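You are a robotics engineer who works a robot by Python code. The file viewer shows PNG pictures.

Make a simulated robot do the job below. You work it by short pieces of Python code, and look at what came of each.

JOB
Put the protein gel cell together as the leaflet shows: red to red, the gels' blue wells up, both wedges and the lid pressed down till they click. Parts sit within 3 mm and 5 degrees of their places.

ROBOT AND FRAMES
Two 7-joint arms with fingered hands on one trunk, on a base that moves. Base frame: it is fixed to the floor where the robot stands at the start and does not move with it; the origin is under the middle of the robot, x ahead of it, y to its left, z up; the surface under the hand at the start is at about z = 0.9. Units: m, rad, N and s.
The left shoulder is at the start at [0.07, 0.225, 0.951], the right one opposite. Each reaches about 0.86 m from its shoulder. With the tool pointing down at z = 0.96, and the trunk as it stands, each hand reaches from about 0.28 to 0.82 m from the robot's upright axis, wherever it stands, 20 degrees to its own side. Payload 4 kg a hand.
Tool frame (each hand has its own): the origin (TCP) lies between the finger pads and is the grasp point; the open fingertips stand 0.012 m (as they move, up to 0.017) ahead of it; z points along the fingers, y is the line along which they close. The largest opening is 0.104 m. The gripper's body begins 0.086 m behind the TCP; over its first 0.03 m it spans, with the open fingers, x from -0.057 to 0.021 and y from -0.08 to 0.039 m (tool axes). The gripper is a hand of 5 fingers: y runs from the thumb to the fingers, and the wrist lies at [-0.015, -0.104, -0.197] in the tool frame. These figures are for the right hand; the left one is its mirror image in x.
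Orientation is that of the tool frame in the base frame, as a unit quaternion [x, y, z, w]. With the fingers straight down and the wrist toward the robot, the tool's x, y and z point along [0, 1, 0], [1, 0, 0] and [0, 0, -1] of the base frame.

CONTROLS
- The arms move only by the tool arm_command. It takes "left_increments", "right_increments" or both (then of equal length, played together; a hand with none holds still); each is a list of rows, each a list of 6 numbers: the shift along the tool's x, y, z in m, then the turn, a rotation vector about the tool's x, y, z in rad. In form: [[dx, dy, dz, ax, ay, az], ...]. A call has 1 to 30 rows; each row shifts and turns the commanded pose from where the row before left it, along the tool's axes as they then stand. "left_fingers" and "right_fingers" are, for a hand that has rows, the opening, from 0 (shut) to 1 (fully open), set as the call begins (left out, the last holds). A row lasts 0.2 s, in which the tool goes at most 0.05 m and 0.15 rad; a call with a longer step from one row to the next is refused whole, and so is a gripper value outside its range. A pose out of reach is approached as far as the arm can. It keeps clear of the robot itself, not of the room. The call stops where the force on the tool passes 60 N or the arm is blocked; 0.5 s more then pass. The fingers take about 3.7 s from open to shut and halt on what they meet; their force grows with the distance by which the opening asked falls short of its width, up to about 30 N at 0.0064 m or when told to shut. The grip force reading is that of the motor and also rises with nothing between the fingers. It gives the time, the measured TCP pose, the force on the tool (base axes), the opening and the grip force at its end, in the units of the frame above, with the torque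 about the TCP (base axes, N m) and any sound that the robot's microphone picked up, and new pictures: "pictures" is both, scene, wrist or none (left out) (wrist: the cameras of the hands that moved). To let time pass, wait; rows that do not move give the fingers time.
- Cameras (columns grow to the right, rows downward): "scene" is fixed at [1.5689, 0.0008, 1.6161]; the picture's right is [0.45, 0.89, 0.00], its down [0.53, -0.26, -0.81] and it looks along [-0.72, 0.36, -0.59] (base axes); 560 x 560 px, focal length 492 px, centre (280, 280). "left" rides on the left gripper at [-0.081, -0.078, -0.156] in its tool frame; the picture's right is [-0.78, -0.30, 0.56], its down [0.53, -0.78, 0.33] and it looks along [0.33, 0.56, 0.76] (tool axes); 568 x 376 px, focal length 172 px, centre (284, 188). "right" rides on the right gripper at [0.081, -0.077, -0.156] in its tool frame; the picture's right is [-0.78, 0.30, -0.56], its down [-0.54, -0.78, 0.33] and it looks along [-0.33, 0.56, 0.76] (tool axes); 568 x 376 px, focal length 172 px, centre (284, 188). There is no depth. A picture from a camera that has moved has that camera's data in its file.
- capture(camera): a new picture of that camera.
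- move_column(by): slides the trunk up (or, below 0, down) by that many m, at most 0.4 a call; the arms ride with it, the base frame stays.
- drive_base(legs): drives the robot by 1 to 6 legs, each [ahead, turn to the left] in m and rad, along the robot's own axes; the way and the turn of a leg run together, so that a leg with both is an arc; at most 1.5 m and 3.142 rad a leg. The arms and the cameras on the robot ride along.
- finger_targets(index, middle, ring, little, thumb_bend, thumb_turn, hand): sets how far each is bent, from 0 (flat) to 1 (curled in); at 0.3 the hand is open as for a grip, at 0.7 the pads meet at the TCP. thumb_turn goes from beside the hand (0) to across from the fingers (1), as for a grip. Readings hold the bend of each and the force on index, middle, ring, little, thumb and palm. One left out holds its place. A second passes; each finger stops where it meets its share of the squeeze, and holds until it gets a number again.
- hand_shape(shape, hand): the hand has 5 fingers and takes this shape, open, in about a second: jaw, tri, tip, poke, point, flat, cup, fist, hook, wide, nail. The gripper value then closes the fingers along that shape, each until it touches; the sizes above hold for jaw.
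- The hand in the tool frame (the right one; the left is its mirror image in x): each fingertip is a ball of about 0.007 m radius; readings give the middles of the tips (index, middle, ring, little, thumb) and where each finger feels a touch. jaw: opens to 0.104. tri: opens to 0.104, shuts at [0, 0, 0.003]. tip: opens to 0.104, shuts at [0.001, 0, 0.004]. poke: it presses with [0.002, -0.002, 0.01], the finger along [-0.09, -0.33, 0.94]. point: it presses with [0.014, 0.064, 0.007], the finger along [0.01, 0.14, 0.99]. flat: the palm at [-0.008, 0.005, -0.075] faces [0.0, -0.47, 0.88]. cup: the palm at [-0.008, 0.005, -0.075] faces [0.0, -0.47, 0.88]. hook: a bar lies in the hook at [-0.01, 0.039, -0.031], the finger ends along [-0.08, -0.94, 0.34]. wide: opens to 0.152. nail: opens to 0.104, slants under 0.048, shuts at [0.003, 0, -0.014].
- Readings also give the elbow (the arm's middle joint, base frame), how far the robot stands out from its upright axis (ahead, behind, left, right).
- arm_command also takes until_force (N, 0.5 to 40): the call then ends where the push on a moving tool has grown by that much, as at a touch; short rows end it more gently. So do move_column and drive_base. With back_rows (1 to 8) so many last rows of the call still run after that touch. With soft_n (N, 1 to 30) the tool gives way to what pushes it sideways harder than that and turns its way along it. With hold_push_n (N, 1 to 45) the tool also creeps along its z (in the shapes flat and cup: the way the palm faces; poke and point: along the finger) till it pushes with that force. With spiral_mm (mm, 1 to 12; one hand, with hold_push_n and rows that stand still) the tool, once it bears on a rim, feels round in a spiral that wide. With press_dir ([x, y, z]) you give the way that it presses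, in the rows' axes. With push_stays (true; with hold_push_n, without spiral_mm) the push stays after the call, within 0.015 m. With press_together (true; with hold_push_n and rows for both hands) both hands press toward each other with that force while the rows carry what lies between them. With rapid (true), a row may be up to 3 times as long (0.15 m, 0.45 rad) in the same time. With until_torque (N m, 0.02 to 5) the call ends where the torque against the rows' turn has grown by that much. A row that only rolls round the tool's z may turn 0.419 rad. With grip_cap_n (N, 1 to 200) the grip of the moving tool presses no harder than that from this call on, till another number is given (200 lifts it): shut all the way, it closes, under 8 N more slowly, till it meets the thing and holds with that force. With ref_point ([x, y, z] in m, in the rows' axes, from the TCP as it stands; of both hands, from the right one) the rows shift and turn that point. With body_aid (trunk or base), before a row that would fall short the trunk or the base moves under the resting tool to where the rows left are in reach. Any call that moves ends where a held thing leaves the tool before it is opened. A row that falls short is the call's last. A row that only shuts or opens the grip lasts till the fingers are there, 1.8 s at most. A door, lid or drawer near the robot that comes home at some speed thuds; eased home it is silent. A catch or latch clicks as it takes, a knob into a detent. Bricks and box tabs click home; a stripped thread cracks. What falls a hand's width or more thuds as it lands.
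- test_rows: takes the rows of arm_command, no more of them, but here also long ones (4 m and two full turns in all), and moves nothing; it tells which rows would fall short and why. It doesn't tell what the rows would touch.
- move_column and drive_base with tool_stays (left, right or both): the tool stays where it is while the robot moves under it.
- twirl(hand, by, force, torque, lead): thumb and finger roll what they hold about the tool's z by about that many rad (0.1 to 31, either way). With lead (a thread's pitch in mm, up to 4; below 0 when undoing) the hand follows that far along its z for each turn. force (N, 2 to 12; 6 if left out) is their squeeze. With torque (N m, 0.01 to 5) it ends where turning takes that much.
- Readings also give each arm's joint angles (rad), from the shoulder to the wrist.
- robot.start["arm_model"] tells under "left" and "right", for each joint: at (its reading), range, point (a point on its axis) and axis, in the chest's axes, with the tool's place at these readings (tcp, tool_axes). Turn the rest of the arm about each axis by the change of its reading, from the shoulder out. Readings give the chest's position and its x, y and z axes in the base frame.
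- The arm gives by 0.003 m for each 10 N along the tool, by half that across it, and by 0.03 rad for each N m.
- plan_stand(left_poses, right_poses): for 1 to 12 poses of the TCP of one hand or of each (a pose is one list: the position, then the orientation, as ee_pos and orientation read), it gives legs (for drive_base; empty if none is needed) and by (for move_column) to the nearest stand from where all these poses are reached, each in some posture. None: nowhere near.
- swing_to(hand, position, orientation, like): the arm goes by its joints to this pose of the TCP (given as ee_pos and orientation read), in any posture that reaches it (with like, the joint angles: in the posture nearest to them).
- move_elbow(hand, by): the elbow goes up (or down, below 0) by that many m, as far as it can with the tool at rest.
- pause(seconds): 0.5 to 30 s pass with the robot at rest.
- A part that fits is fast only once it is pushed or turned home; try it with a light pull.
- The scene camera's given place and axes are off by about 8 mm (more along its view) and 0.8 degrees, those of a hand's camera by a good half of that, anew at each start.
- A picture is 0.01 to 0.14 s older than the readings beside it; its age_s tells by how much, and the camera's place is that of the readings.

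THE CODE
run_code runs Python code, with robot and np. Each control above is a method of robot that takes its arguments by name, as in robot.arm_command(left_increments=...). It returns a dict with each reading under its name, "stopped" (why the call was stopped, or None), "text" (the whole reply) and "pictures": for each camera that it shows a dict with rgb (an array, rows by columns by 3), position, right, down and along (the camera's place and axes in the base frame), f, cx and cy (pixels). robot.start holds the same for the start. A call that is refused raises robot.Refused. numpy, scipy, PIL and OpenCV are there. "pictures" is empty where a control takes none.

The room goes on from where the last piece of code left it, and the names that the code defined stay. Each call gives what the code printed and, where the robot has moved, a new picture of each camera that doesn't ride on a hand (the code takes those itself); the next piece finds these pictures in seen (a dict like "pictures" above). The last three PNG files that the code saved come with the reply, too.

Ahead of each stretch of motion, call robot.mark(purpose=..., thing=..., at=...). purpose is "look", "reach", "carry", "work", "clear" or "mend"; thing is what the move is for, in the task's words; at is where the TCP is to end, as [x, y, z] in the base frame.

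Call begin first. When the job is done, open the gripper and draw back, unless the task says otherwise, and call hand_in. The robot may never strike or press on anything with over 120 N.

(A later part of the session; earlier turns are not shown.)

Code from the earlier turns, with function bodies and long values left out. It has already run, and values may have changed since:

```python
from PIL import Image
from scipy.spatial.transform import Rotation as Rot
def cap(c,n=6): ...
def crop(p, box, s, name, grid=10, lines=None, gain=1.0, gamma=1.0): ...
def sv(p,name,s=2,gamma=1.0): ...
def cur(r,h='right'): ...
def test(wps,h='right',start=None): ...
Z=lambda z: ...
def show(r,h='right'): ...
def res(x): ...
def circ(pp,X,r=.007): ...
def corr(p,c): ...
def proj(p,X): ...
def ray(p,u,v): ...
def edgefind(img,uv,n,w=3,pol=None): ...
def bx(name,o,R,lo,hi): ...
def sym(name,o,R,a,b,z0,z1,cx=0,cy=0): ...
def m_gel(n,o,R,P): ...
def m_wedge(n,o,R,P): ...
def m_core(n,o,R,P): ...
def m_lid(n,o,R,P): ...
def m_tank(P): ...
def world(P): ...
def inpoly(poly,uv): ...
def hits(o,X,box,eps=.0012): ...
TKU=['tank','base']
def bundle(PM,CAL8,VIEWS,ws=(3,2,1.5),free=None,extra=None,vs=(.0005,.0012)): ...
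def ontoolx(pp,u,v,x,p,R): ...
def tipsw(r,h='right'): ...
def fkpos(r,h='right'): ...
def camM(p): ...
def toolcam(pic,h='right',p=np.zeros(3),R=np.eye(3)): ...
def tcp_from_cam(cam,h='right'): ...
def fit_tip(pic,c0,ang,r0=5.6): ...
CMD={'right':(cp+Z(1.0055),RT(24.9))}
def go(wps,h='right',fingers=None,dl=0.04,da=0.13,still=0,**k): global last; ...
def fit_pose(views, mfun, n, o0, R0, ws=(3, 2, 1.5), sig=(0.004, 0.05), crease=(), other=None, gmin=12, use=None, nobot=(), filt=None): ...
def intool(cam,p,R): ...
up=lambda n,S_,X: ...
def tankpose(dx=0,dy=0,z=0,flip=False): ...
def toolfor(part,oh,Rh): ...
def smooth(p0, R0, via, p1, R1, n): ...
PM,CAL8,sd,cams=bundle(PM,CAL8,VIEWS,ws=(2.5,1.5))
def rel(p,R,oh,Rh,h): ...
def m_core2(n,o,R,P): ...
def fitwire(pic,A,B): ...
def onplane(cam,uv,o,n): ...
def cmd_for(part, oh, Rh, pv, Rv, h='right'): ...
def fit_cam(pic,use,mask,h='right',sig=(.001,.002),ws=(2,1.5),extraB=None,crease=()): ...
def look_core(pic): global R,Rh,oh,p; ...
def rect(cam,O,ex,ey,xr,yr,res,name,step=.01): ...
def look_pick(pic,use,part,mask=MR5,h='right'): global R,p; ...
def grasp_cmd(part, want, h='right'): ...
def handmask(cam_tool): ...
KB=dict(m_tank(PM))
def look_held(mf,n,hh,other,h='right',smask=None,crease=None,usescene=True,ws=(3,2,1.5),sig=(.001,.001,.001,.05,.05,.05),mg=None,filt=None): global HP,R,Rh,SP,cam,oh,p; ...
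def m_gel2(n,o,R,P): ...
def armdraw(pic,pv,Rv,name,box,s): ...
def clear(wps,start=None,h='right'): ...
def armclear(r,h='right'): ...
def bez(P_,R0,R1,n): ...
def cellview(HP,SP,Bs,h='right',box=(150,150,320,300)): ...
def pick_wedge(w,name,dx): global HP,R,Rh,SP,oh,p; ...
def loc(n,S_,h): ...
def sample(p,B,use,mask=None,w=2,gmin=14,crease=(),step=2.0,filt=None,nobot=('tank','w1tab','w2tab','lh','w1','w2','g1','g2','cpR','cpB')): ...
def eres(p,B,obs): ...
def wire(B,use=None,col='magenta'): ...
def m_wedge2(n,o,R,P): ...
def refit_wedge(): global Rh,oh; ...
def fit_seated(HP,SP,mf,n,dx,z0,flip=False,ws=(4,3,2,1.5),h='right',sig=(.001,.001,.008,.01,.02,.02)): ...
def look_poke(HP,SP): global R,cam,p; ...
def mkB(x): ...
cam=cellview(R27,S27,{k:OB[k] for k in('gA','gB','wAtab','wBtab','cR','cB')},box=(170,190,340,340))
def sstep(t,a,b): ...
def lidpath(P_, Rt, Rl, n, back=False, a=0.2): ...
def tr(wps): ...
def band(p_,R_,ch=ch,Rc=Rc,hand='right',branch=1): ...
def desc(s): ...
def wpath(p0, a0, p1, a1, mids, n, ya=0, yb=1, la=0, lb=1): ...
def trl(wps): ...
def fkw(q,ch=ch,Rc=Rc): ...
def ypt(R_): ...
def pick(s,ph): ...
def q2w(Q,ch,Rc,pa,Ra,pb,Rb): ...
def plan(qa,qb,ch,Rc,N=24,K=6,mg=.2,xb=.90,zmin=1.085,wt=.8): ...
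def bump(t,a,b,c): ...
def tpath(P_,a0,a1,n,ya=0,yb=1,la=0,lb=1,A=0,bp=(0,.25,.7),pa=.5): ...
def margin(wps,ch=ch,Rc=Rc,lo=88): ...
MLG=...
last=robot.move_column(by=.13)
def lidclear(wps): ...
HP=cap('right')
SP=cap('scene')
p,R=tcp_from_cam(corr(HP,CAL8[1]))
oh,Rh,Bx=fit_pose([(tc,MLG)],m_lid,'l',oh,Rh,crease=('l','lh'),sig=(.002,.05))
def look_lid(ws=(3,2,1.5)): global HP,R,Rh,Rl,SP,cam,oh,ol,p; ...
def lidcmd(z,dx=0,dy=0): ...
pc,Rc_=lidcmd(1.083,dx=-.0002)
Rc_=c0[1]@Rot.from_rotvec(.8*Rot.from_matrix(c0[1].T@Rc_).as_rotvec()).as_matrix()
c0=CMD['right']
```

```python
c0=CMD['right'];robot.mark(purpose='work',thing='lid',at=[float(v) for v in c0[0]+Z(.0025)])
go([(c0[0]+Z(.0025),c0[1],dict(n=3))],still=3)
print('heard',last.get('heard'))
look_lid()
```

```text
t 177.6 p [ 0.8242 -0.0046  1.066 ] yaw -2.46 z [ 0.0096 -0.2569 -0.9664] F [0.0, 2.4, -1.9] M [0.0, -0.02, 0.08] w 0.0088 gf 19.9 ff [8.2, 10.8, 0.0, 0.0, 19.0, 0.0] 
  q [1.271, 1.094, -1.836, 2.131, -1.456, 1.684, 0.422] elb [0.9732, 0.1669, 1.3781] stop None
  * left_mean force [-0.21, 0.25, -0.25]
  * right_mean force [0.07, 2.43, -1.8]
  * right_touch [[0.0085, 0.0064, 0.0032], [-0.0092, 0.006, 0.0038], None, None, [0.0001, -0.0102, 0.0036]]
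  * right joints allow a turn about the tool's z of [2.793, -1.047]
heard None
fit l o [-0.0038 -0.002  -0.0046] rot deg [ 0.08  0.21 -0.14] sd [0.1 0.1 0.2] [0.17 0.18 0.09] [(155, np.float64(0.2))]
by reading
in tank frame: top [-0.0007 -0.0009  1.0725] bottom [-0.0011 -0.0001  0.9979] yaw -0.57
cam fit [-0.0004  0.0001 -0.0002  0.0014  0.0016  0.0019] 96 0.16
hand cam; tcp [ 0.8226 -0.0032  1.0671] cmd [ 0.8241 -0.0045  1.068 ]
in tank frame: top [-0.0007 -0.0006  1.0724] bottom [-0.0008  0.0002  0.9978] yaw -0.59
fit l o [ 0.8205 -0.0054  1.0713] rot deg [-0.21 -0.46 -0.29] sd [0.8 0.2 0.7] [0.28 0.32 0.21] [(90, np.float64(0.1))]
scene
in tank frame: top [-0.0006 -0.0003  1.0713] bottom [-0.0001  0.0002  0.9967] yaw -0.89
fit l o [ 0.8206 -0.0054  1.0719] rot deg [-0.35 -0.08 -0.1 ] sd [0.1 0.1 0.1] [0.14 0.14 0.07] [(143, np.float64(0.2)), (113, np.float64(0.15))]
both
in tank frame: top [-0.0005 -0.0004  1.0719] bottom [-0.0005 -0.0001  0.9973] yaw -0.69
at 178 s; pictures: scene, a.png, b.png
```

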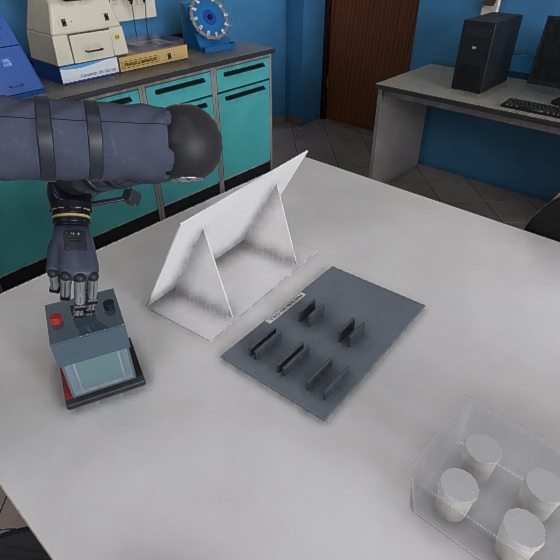

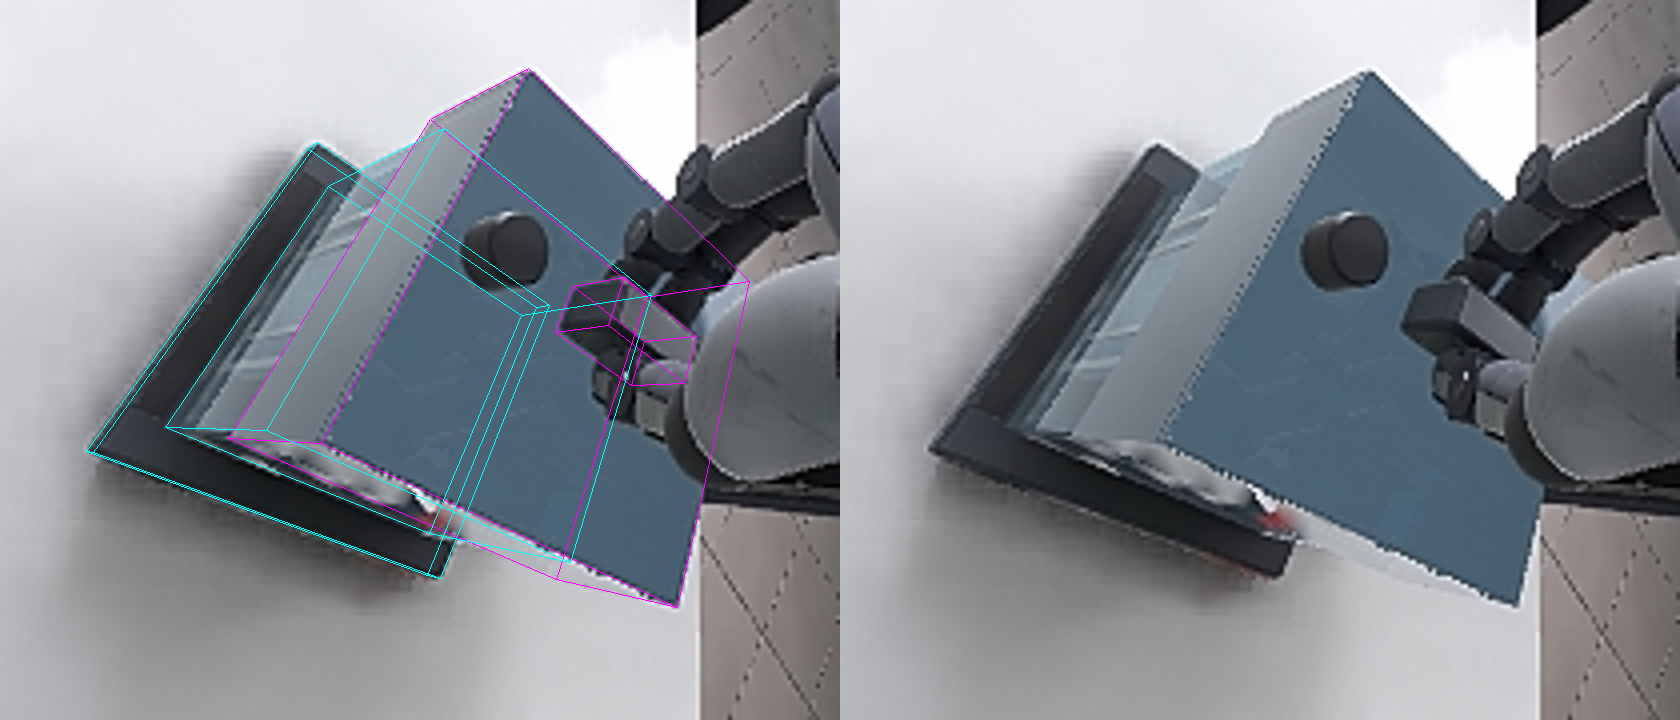

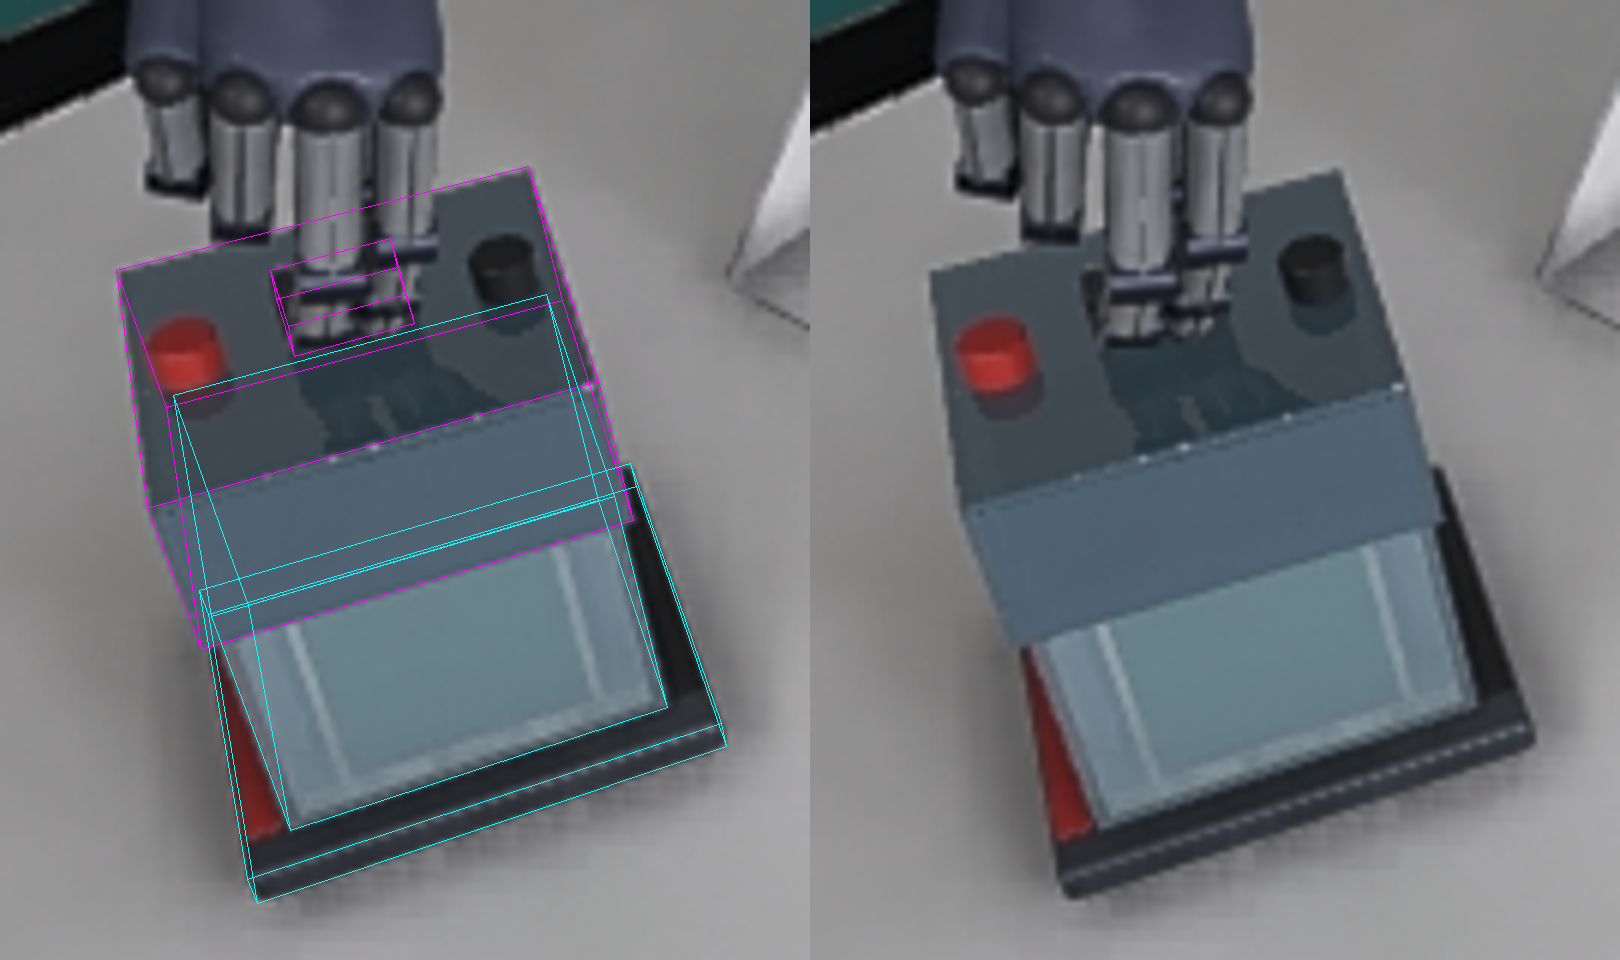

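```python
c0=CMD['right'];pa_=c0[0]+Z(.001);ok=None
for d in [(-.05,.02,.14),(-.08,.0,.14),(-.08,-.03,.13),(-.10,-.03,.11)]:
    e=pa_+np.array(d);wps=bez([pa_,pa_+[0,.008,.07],e],c0[1],c0[1],9)
    t=tr([(pa_,c0[1],dict(n=1))]+wps);print(d,clear(wps),t[:160])
    if t.startswith('every') and clear(wps)>.05: ok=wps;break
if ok:
    robot.mark(purpose='clear',thing='lid',at=[float(v) for v in e])
    go([(pa_,c0[1],dict(n=3))],fingers=.4,grip_cap_n=200)
    if last['right_gripper_width']>.02: go(ok,fingers=1)
    print('heard',last.get('heard'))
    HP=cap('right');SP=cap('scene');sc=corr(SP,CAL8[0]);cam=corr(HP,CAL8[1])
    cam=fit_cam(HP,['table']+TKU,MLG,extraB=dict(m_lid('l',ol,Rl,PM)),sig=(.0015,.003),ws=(2,1.5))
    o3,R3,_=fit_pose([(cam,MLG),(sc,[handmask(sc)])],m_lid,'l',ol,Rl,crease=('l',),sig=(.002,.03),ws=(2,1.5));rel(np.zeros(3),np.eye(3),o3,R3,.0746);print('tilt',np.degrees(np.arccos(R3[2,2])))
    sv(HP,'h.png');crop(sc,(25,260,160,420),6,'b.png',grid=0)
    Image.fromarray(np.hstack([robot.start['pictures']['scene']['rgb'],SP['rgb']]).astype(np.uint8)).resize((1680,840)).save('c.png')
```

```text
(-0.05, 0.02, 0.14) 0.078 every row is in reach
t 179.7 p [ 0.8227 -0.0069  1.0682] yaw -2.47 z [ 0.0082 -0.2555 -0.9668] F [0.3, 0.6, -0.3] M [0.01, -0.03, -0.02] w 0.0396 gf 0.0 ff [0.1, 0.0, 0.0, 0.0, 0.0, 0.0] 
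  q [1.272, 1.093, -1.833, 2.135, -1.45, 1.686, 0.429] elb [0.9734, 0.1699, 1.3771] stop None
  * right joints allow a turn about the tool's z of [2.793, -1.047]
t 182.1 p [0.7748 0.0157 1.2076] yaw -2.47 z [ 0.0082 -0.2555 -0.9668] F [-0.5, 0.0, 0.2] M [-0.01, 0.02, -0.02] w 0.0944 gf 0.1 ff [0.0, 0.1, 0.0, 0.0, 0.1, 0.0] 
  q [1.665, 1.052, -1.792, 2.103, -1.075, 1.913, 0.464] elb [0.9532, 0.1699, 1.4471] stop None
  * right joints allow a turn about the tool's z of [2.967, -1.222]
heard None
cam fit [-0.0002 -0.0002 -0.0004 -0.0001  0.0008  0.0015] 99 0.15
fit l o [ 0.8208 -0.0054  1.0717] rot deg [-0.15 -0.34  0.01] sd [0.1 0.1 0.1] [0.19 0.17 0.1 ] [(167, np.float64(0.18)), (149, np.float64(0.13))]
in tank frame: top [-0.0003 -0.0003  1.0717] bottom [ 0.0001 -0.0002  0.9971] yaw -0.69
tilt 0.3105700883819802
at 185 s; pictures: scene, h.png, b.png, c.png
```

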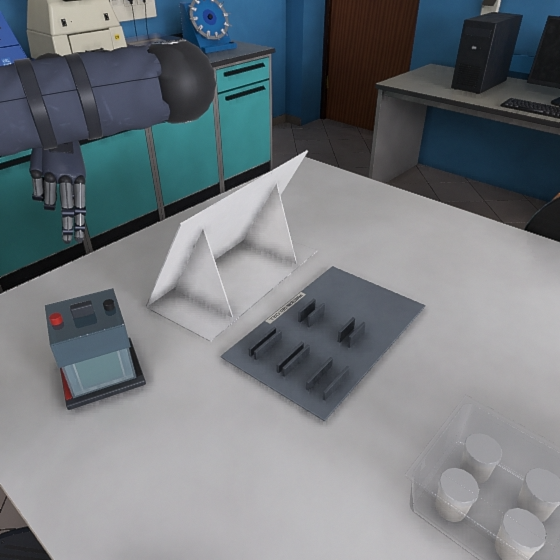

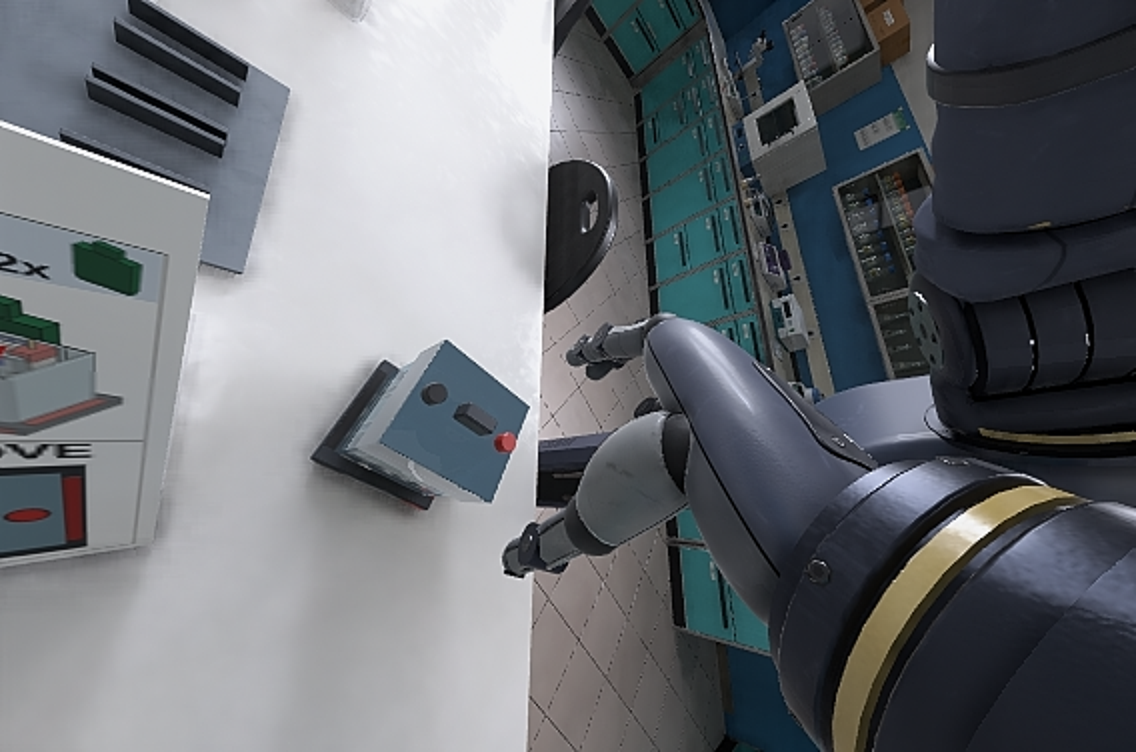

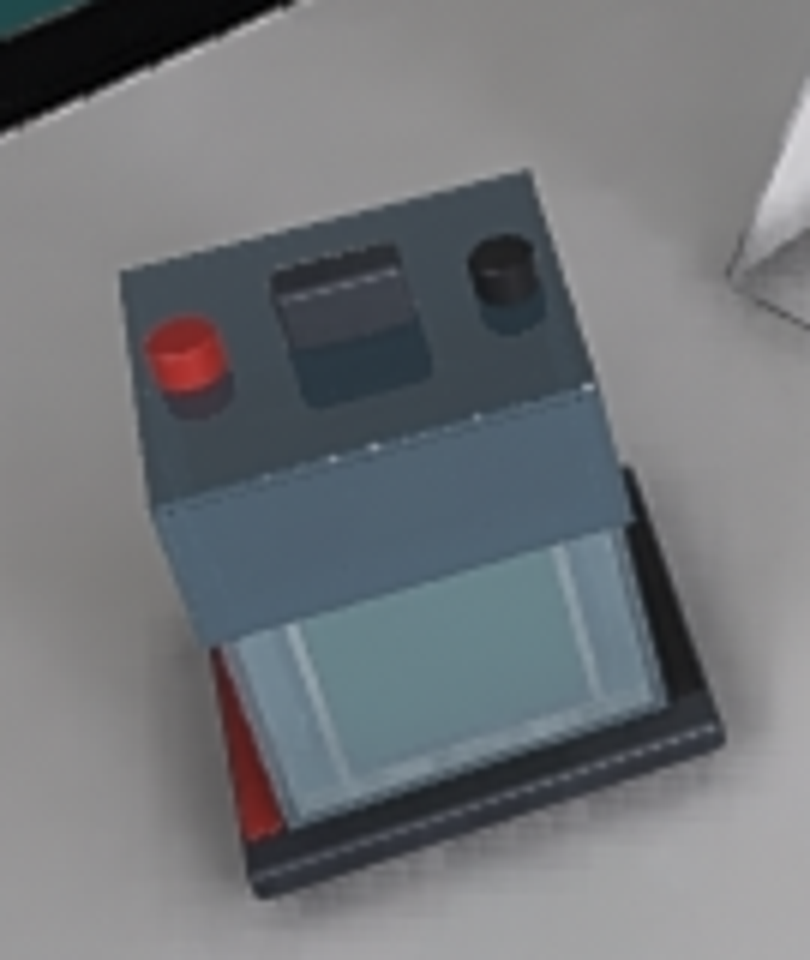

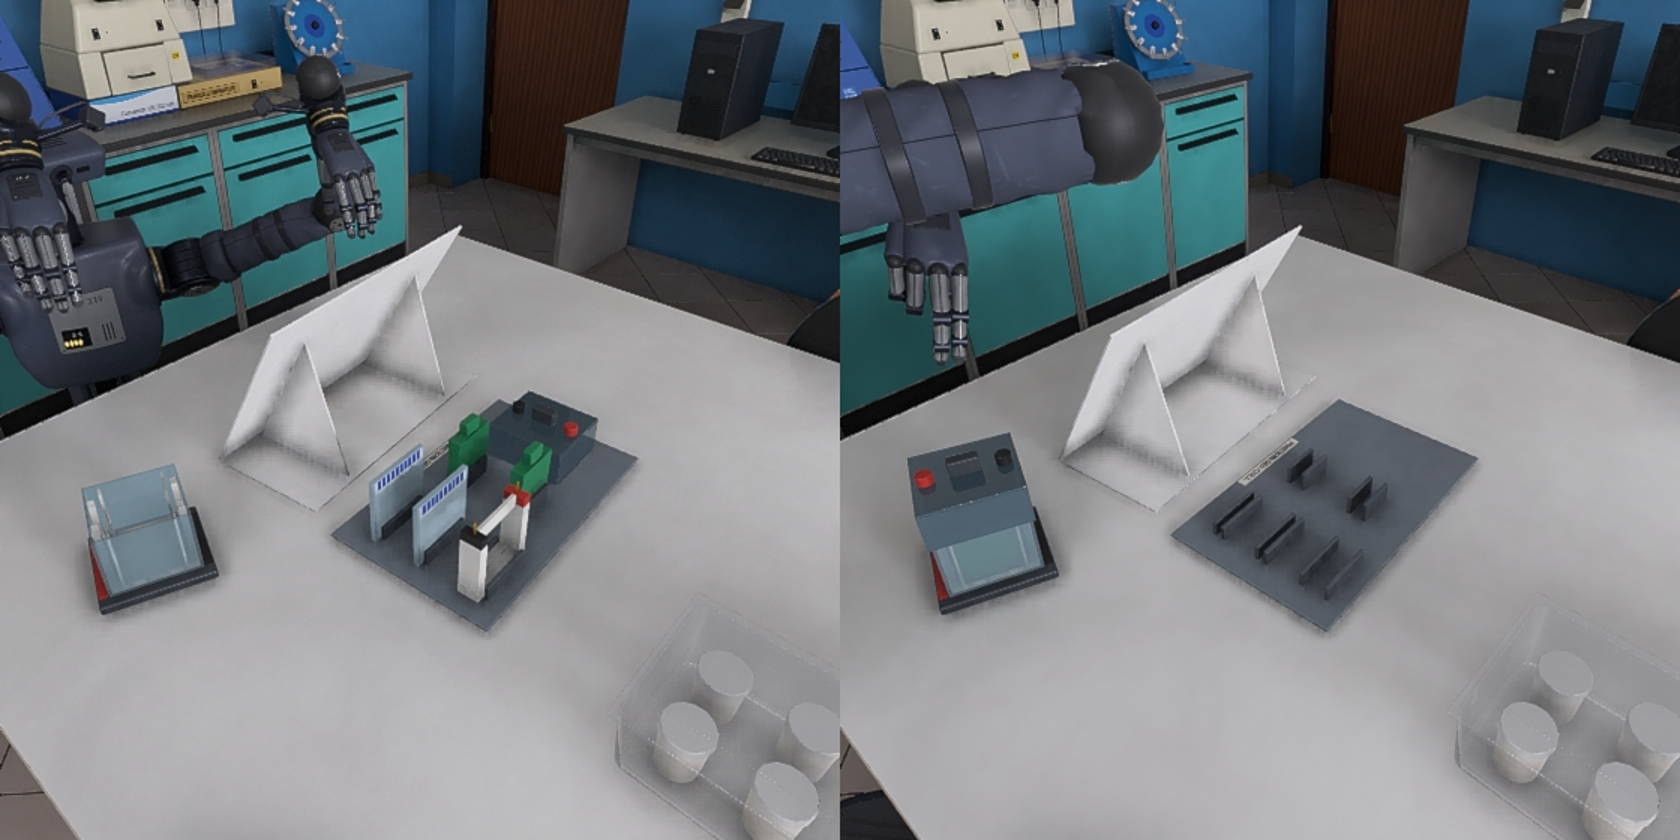

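Request:
hand_in()

```text
Handed in.
```

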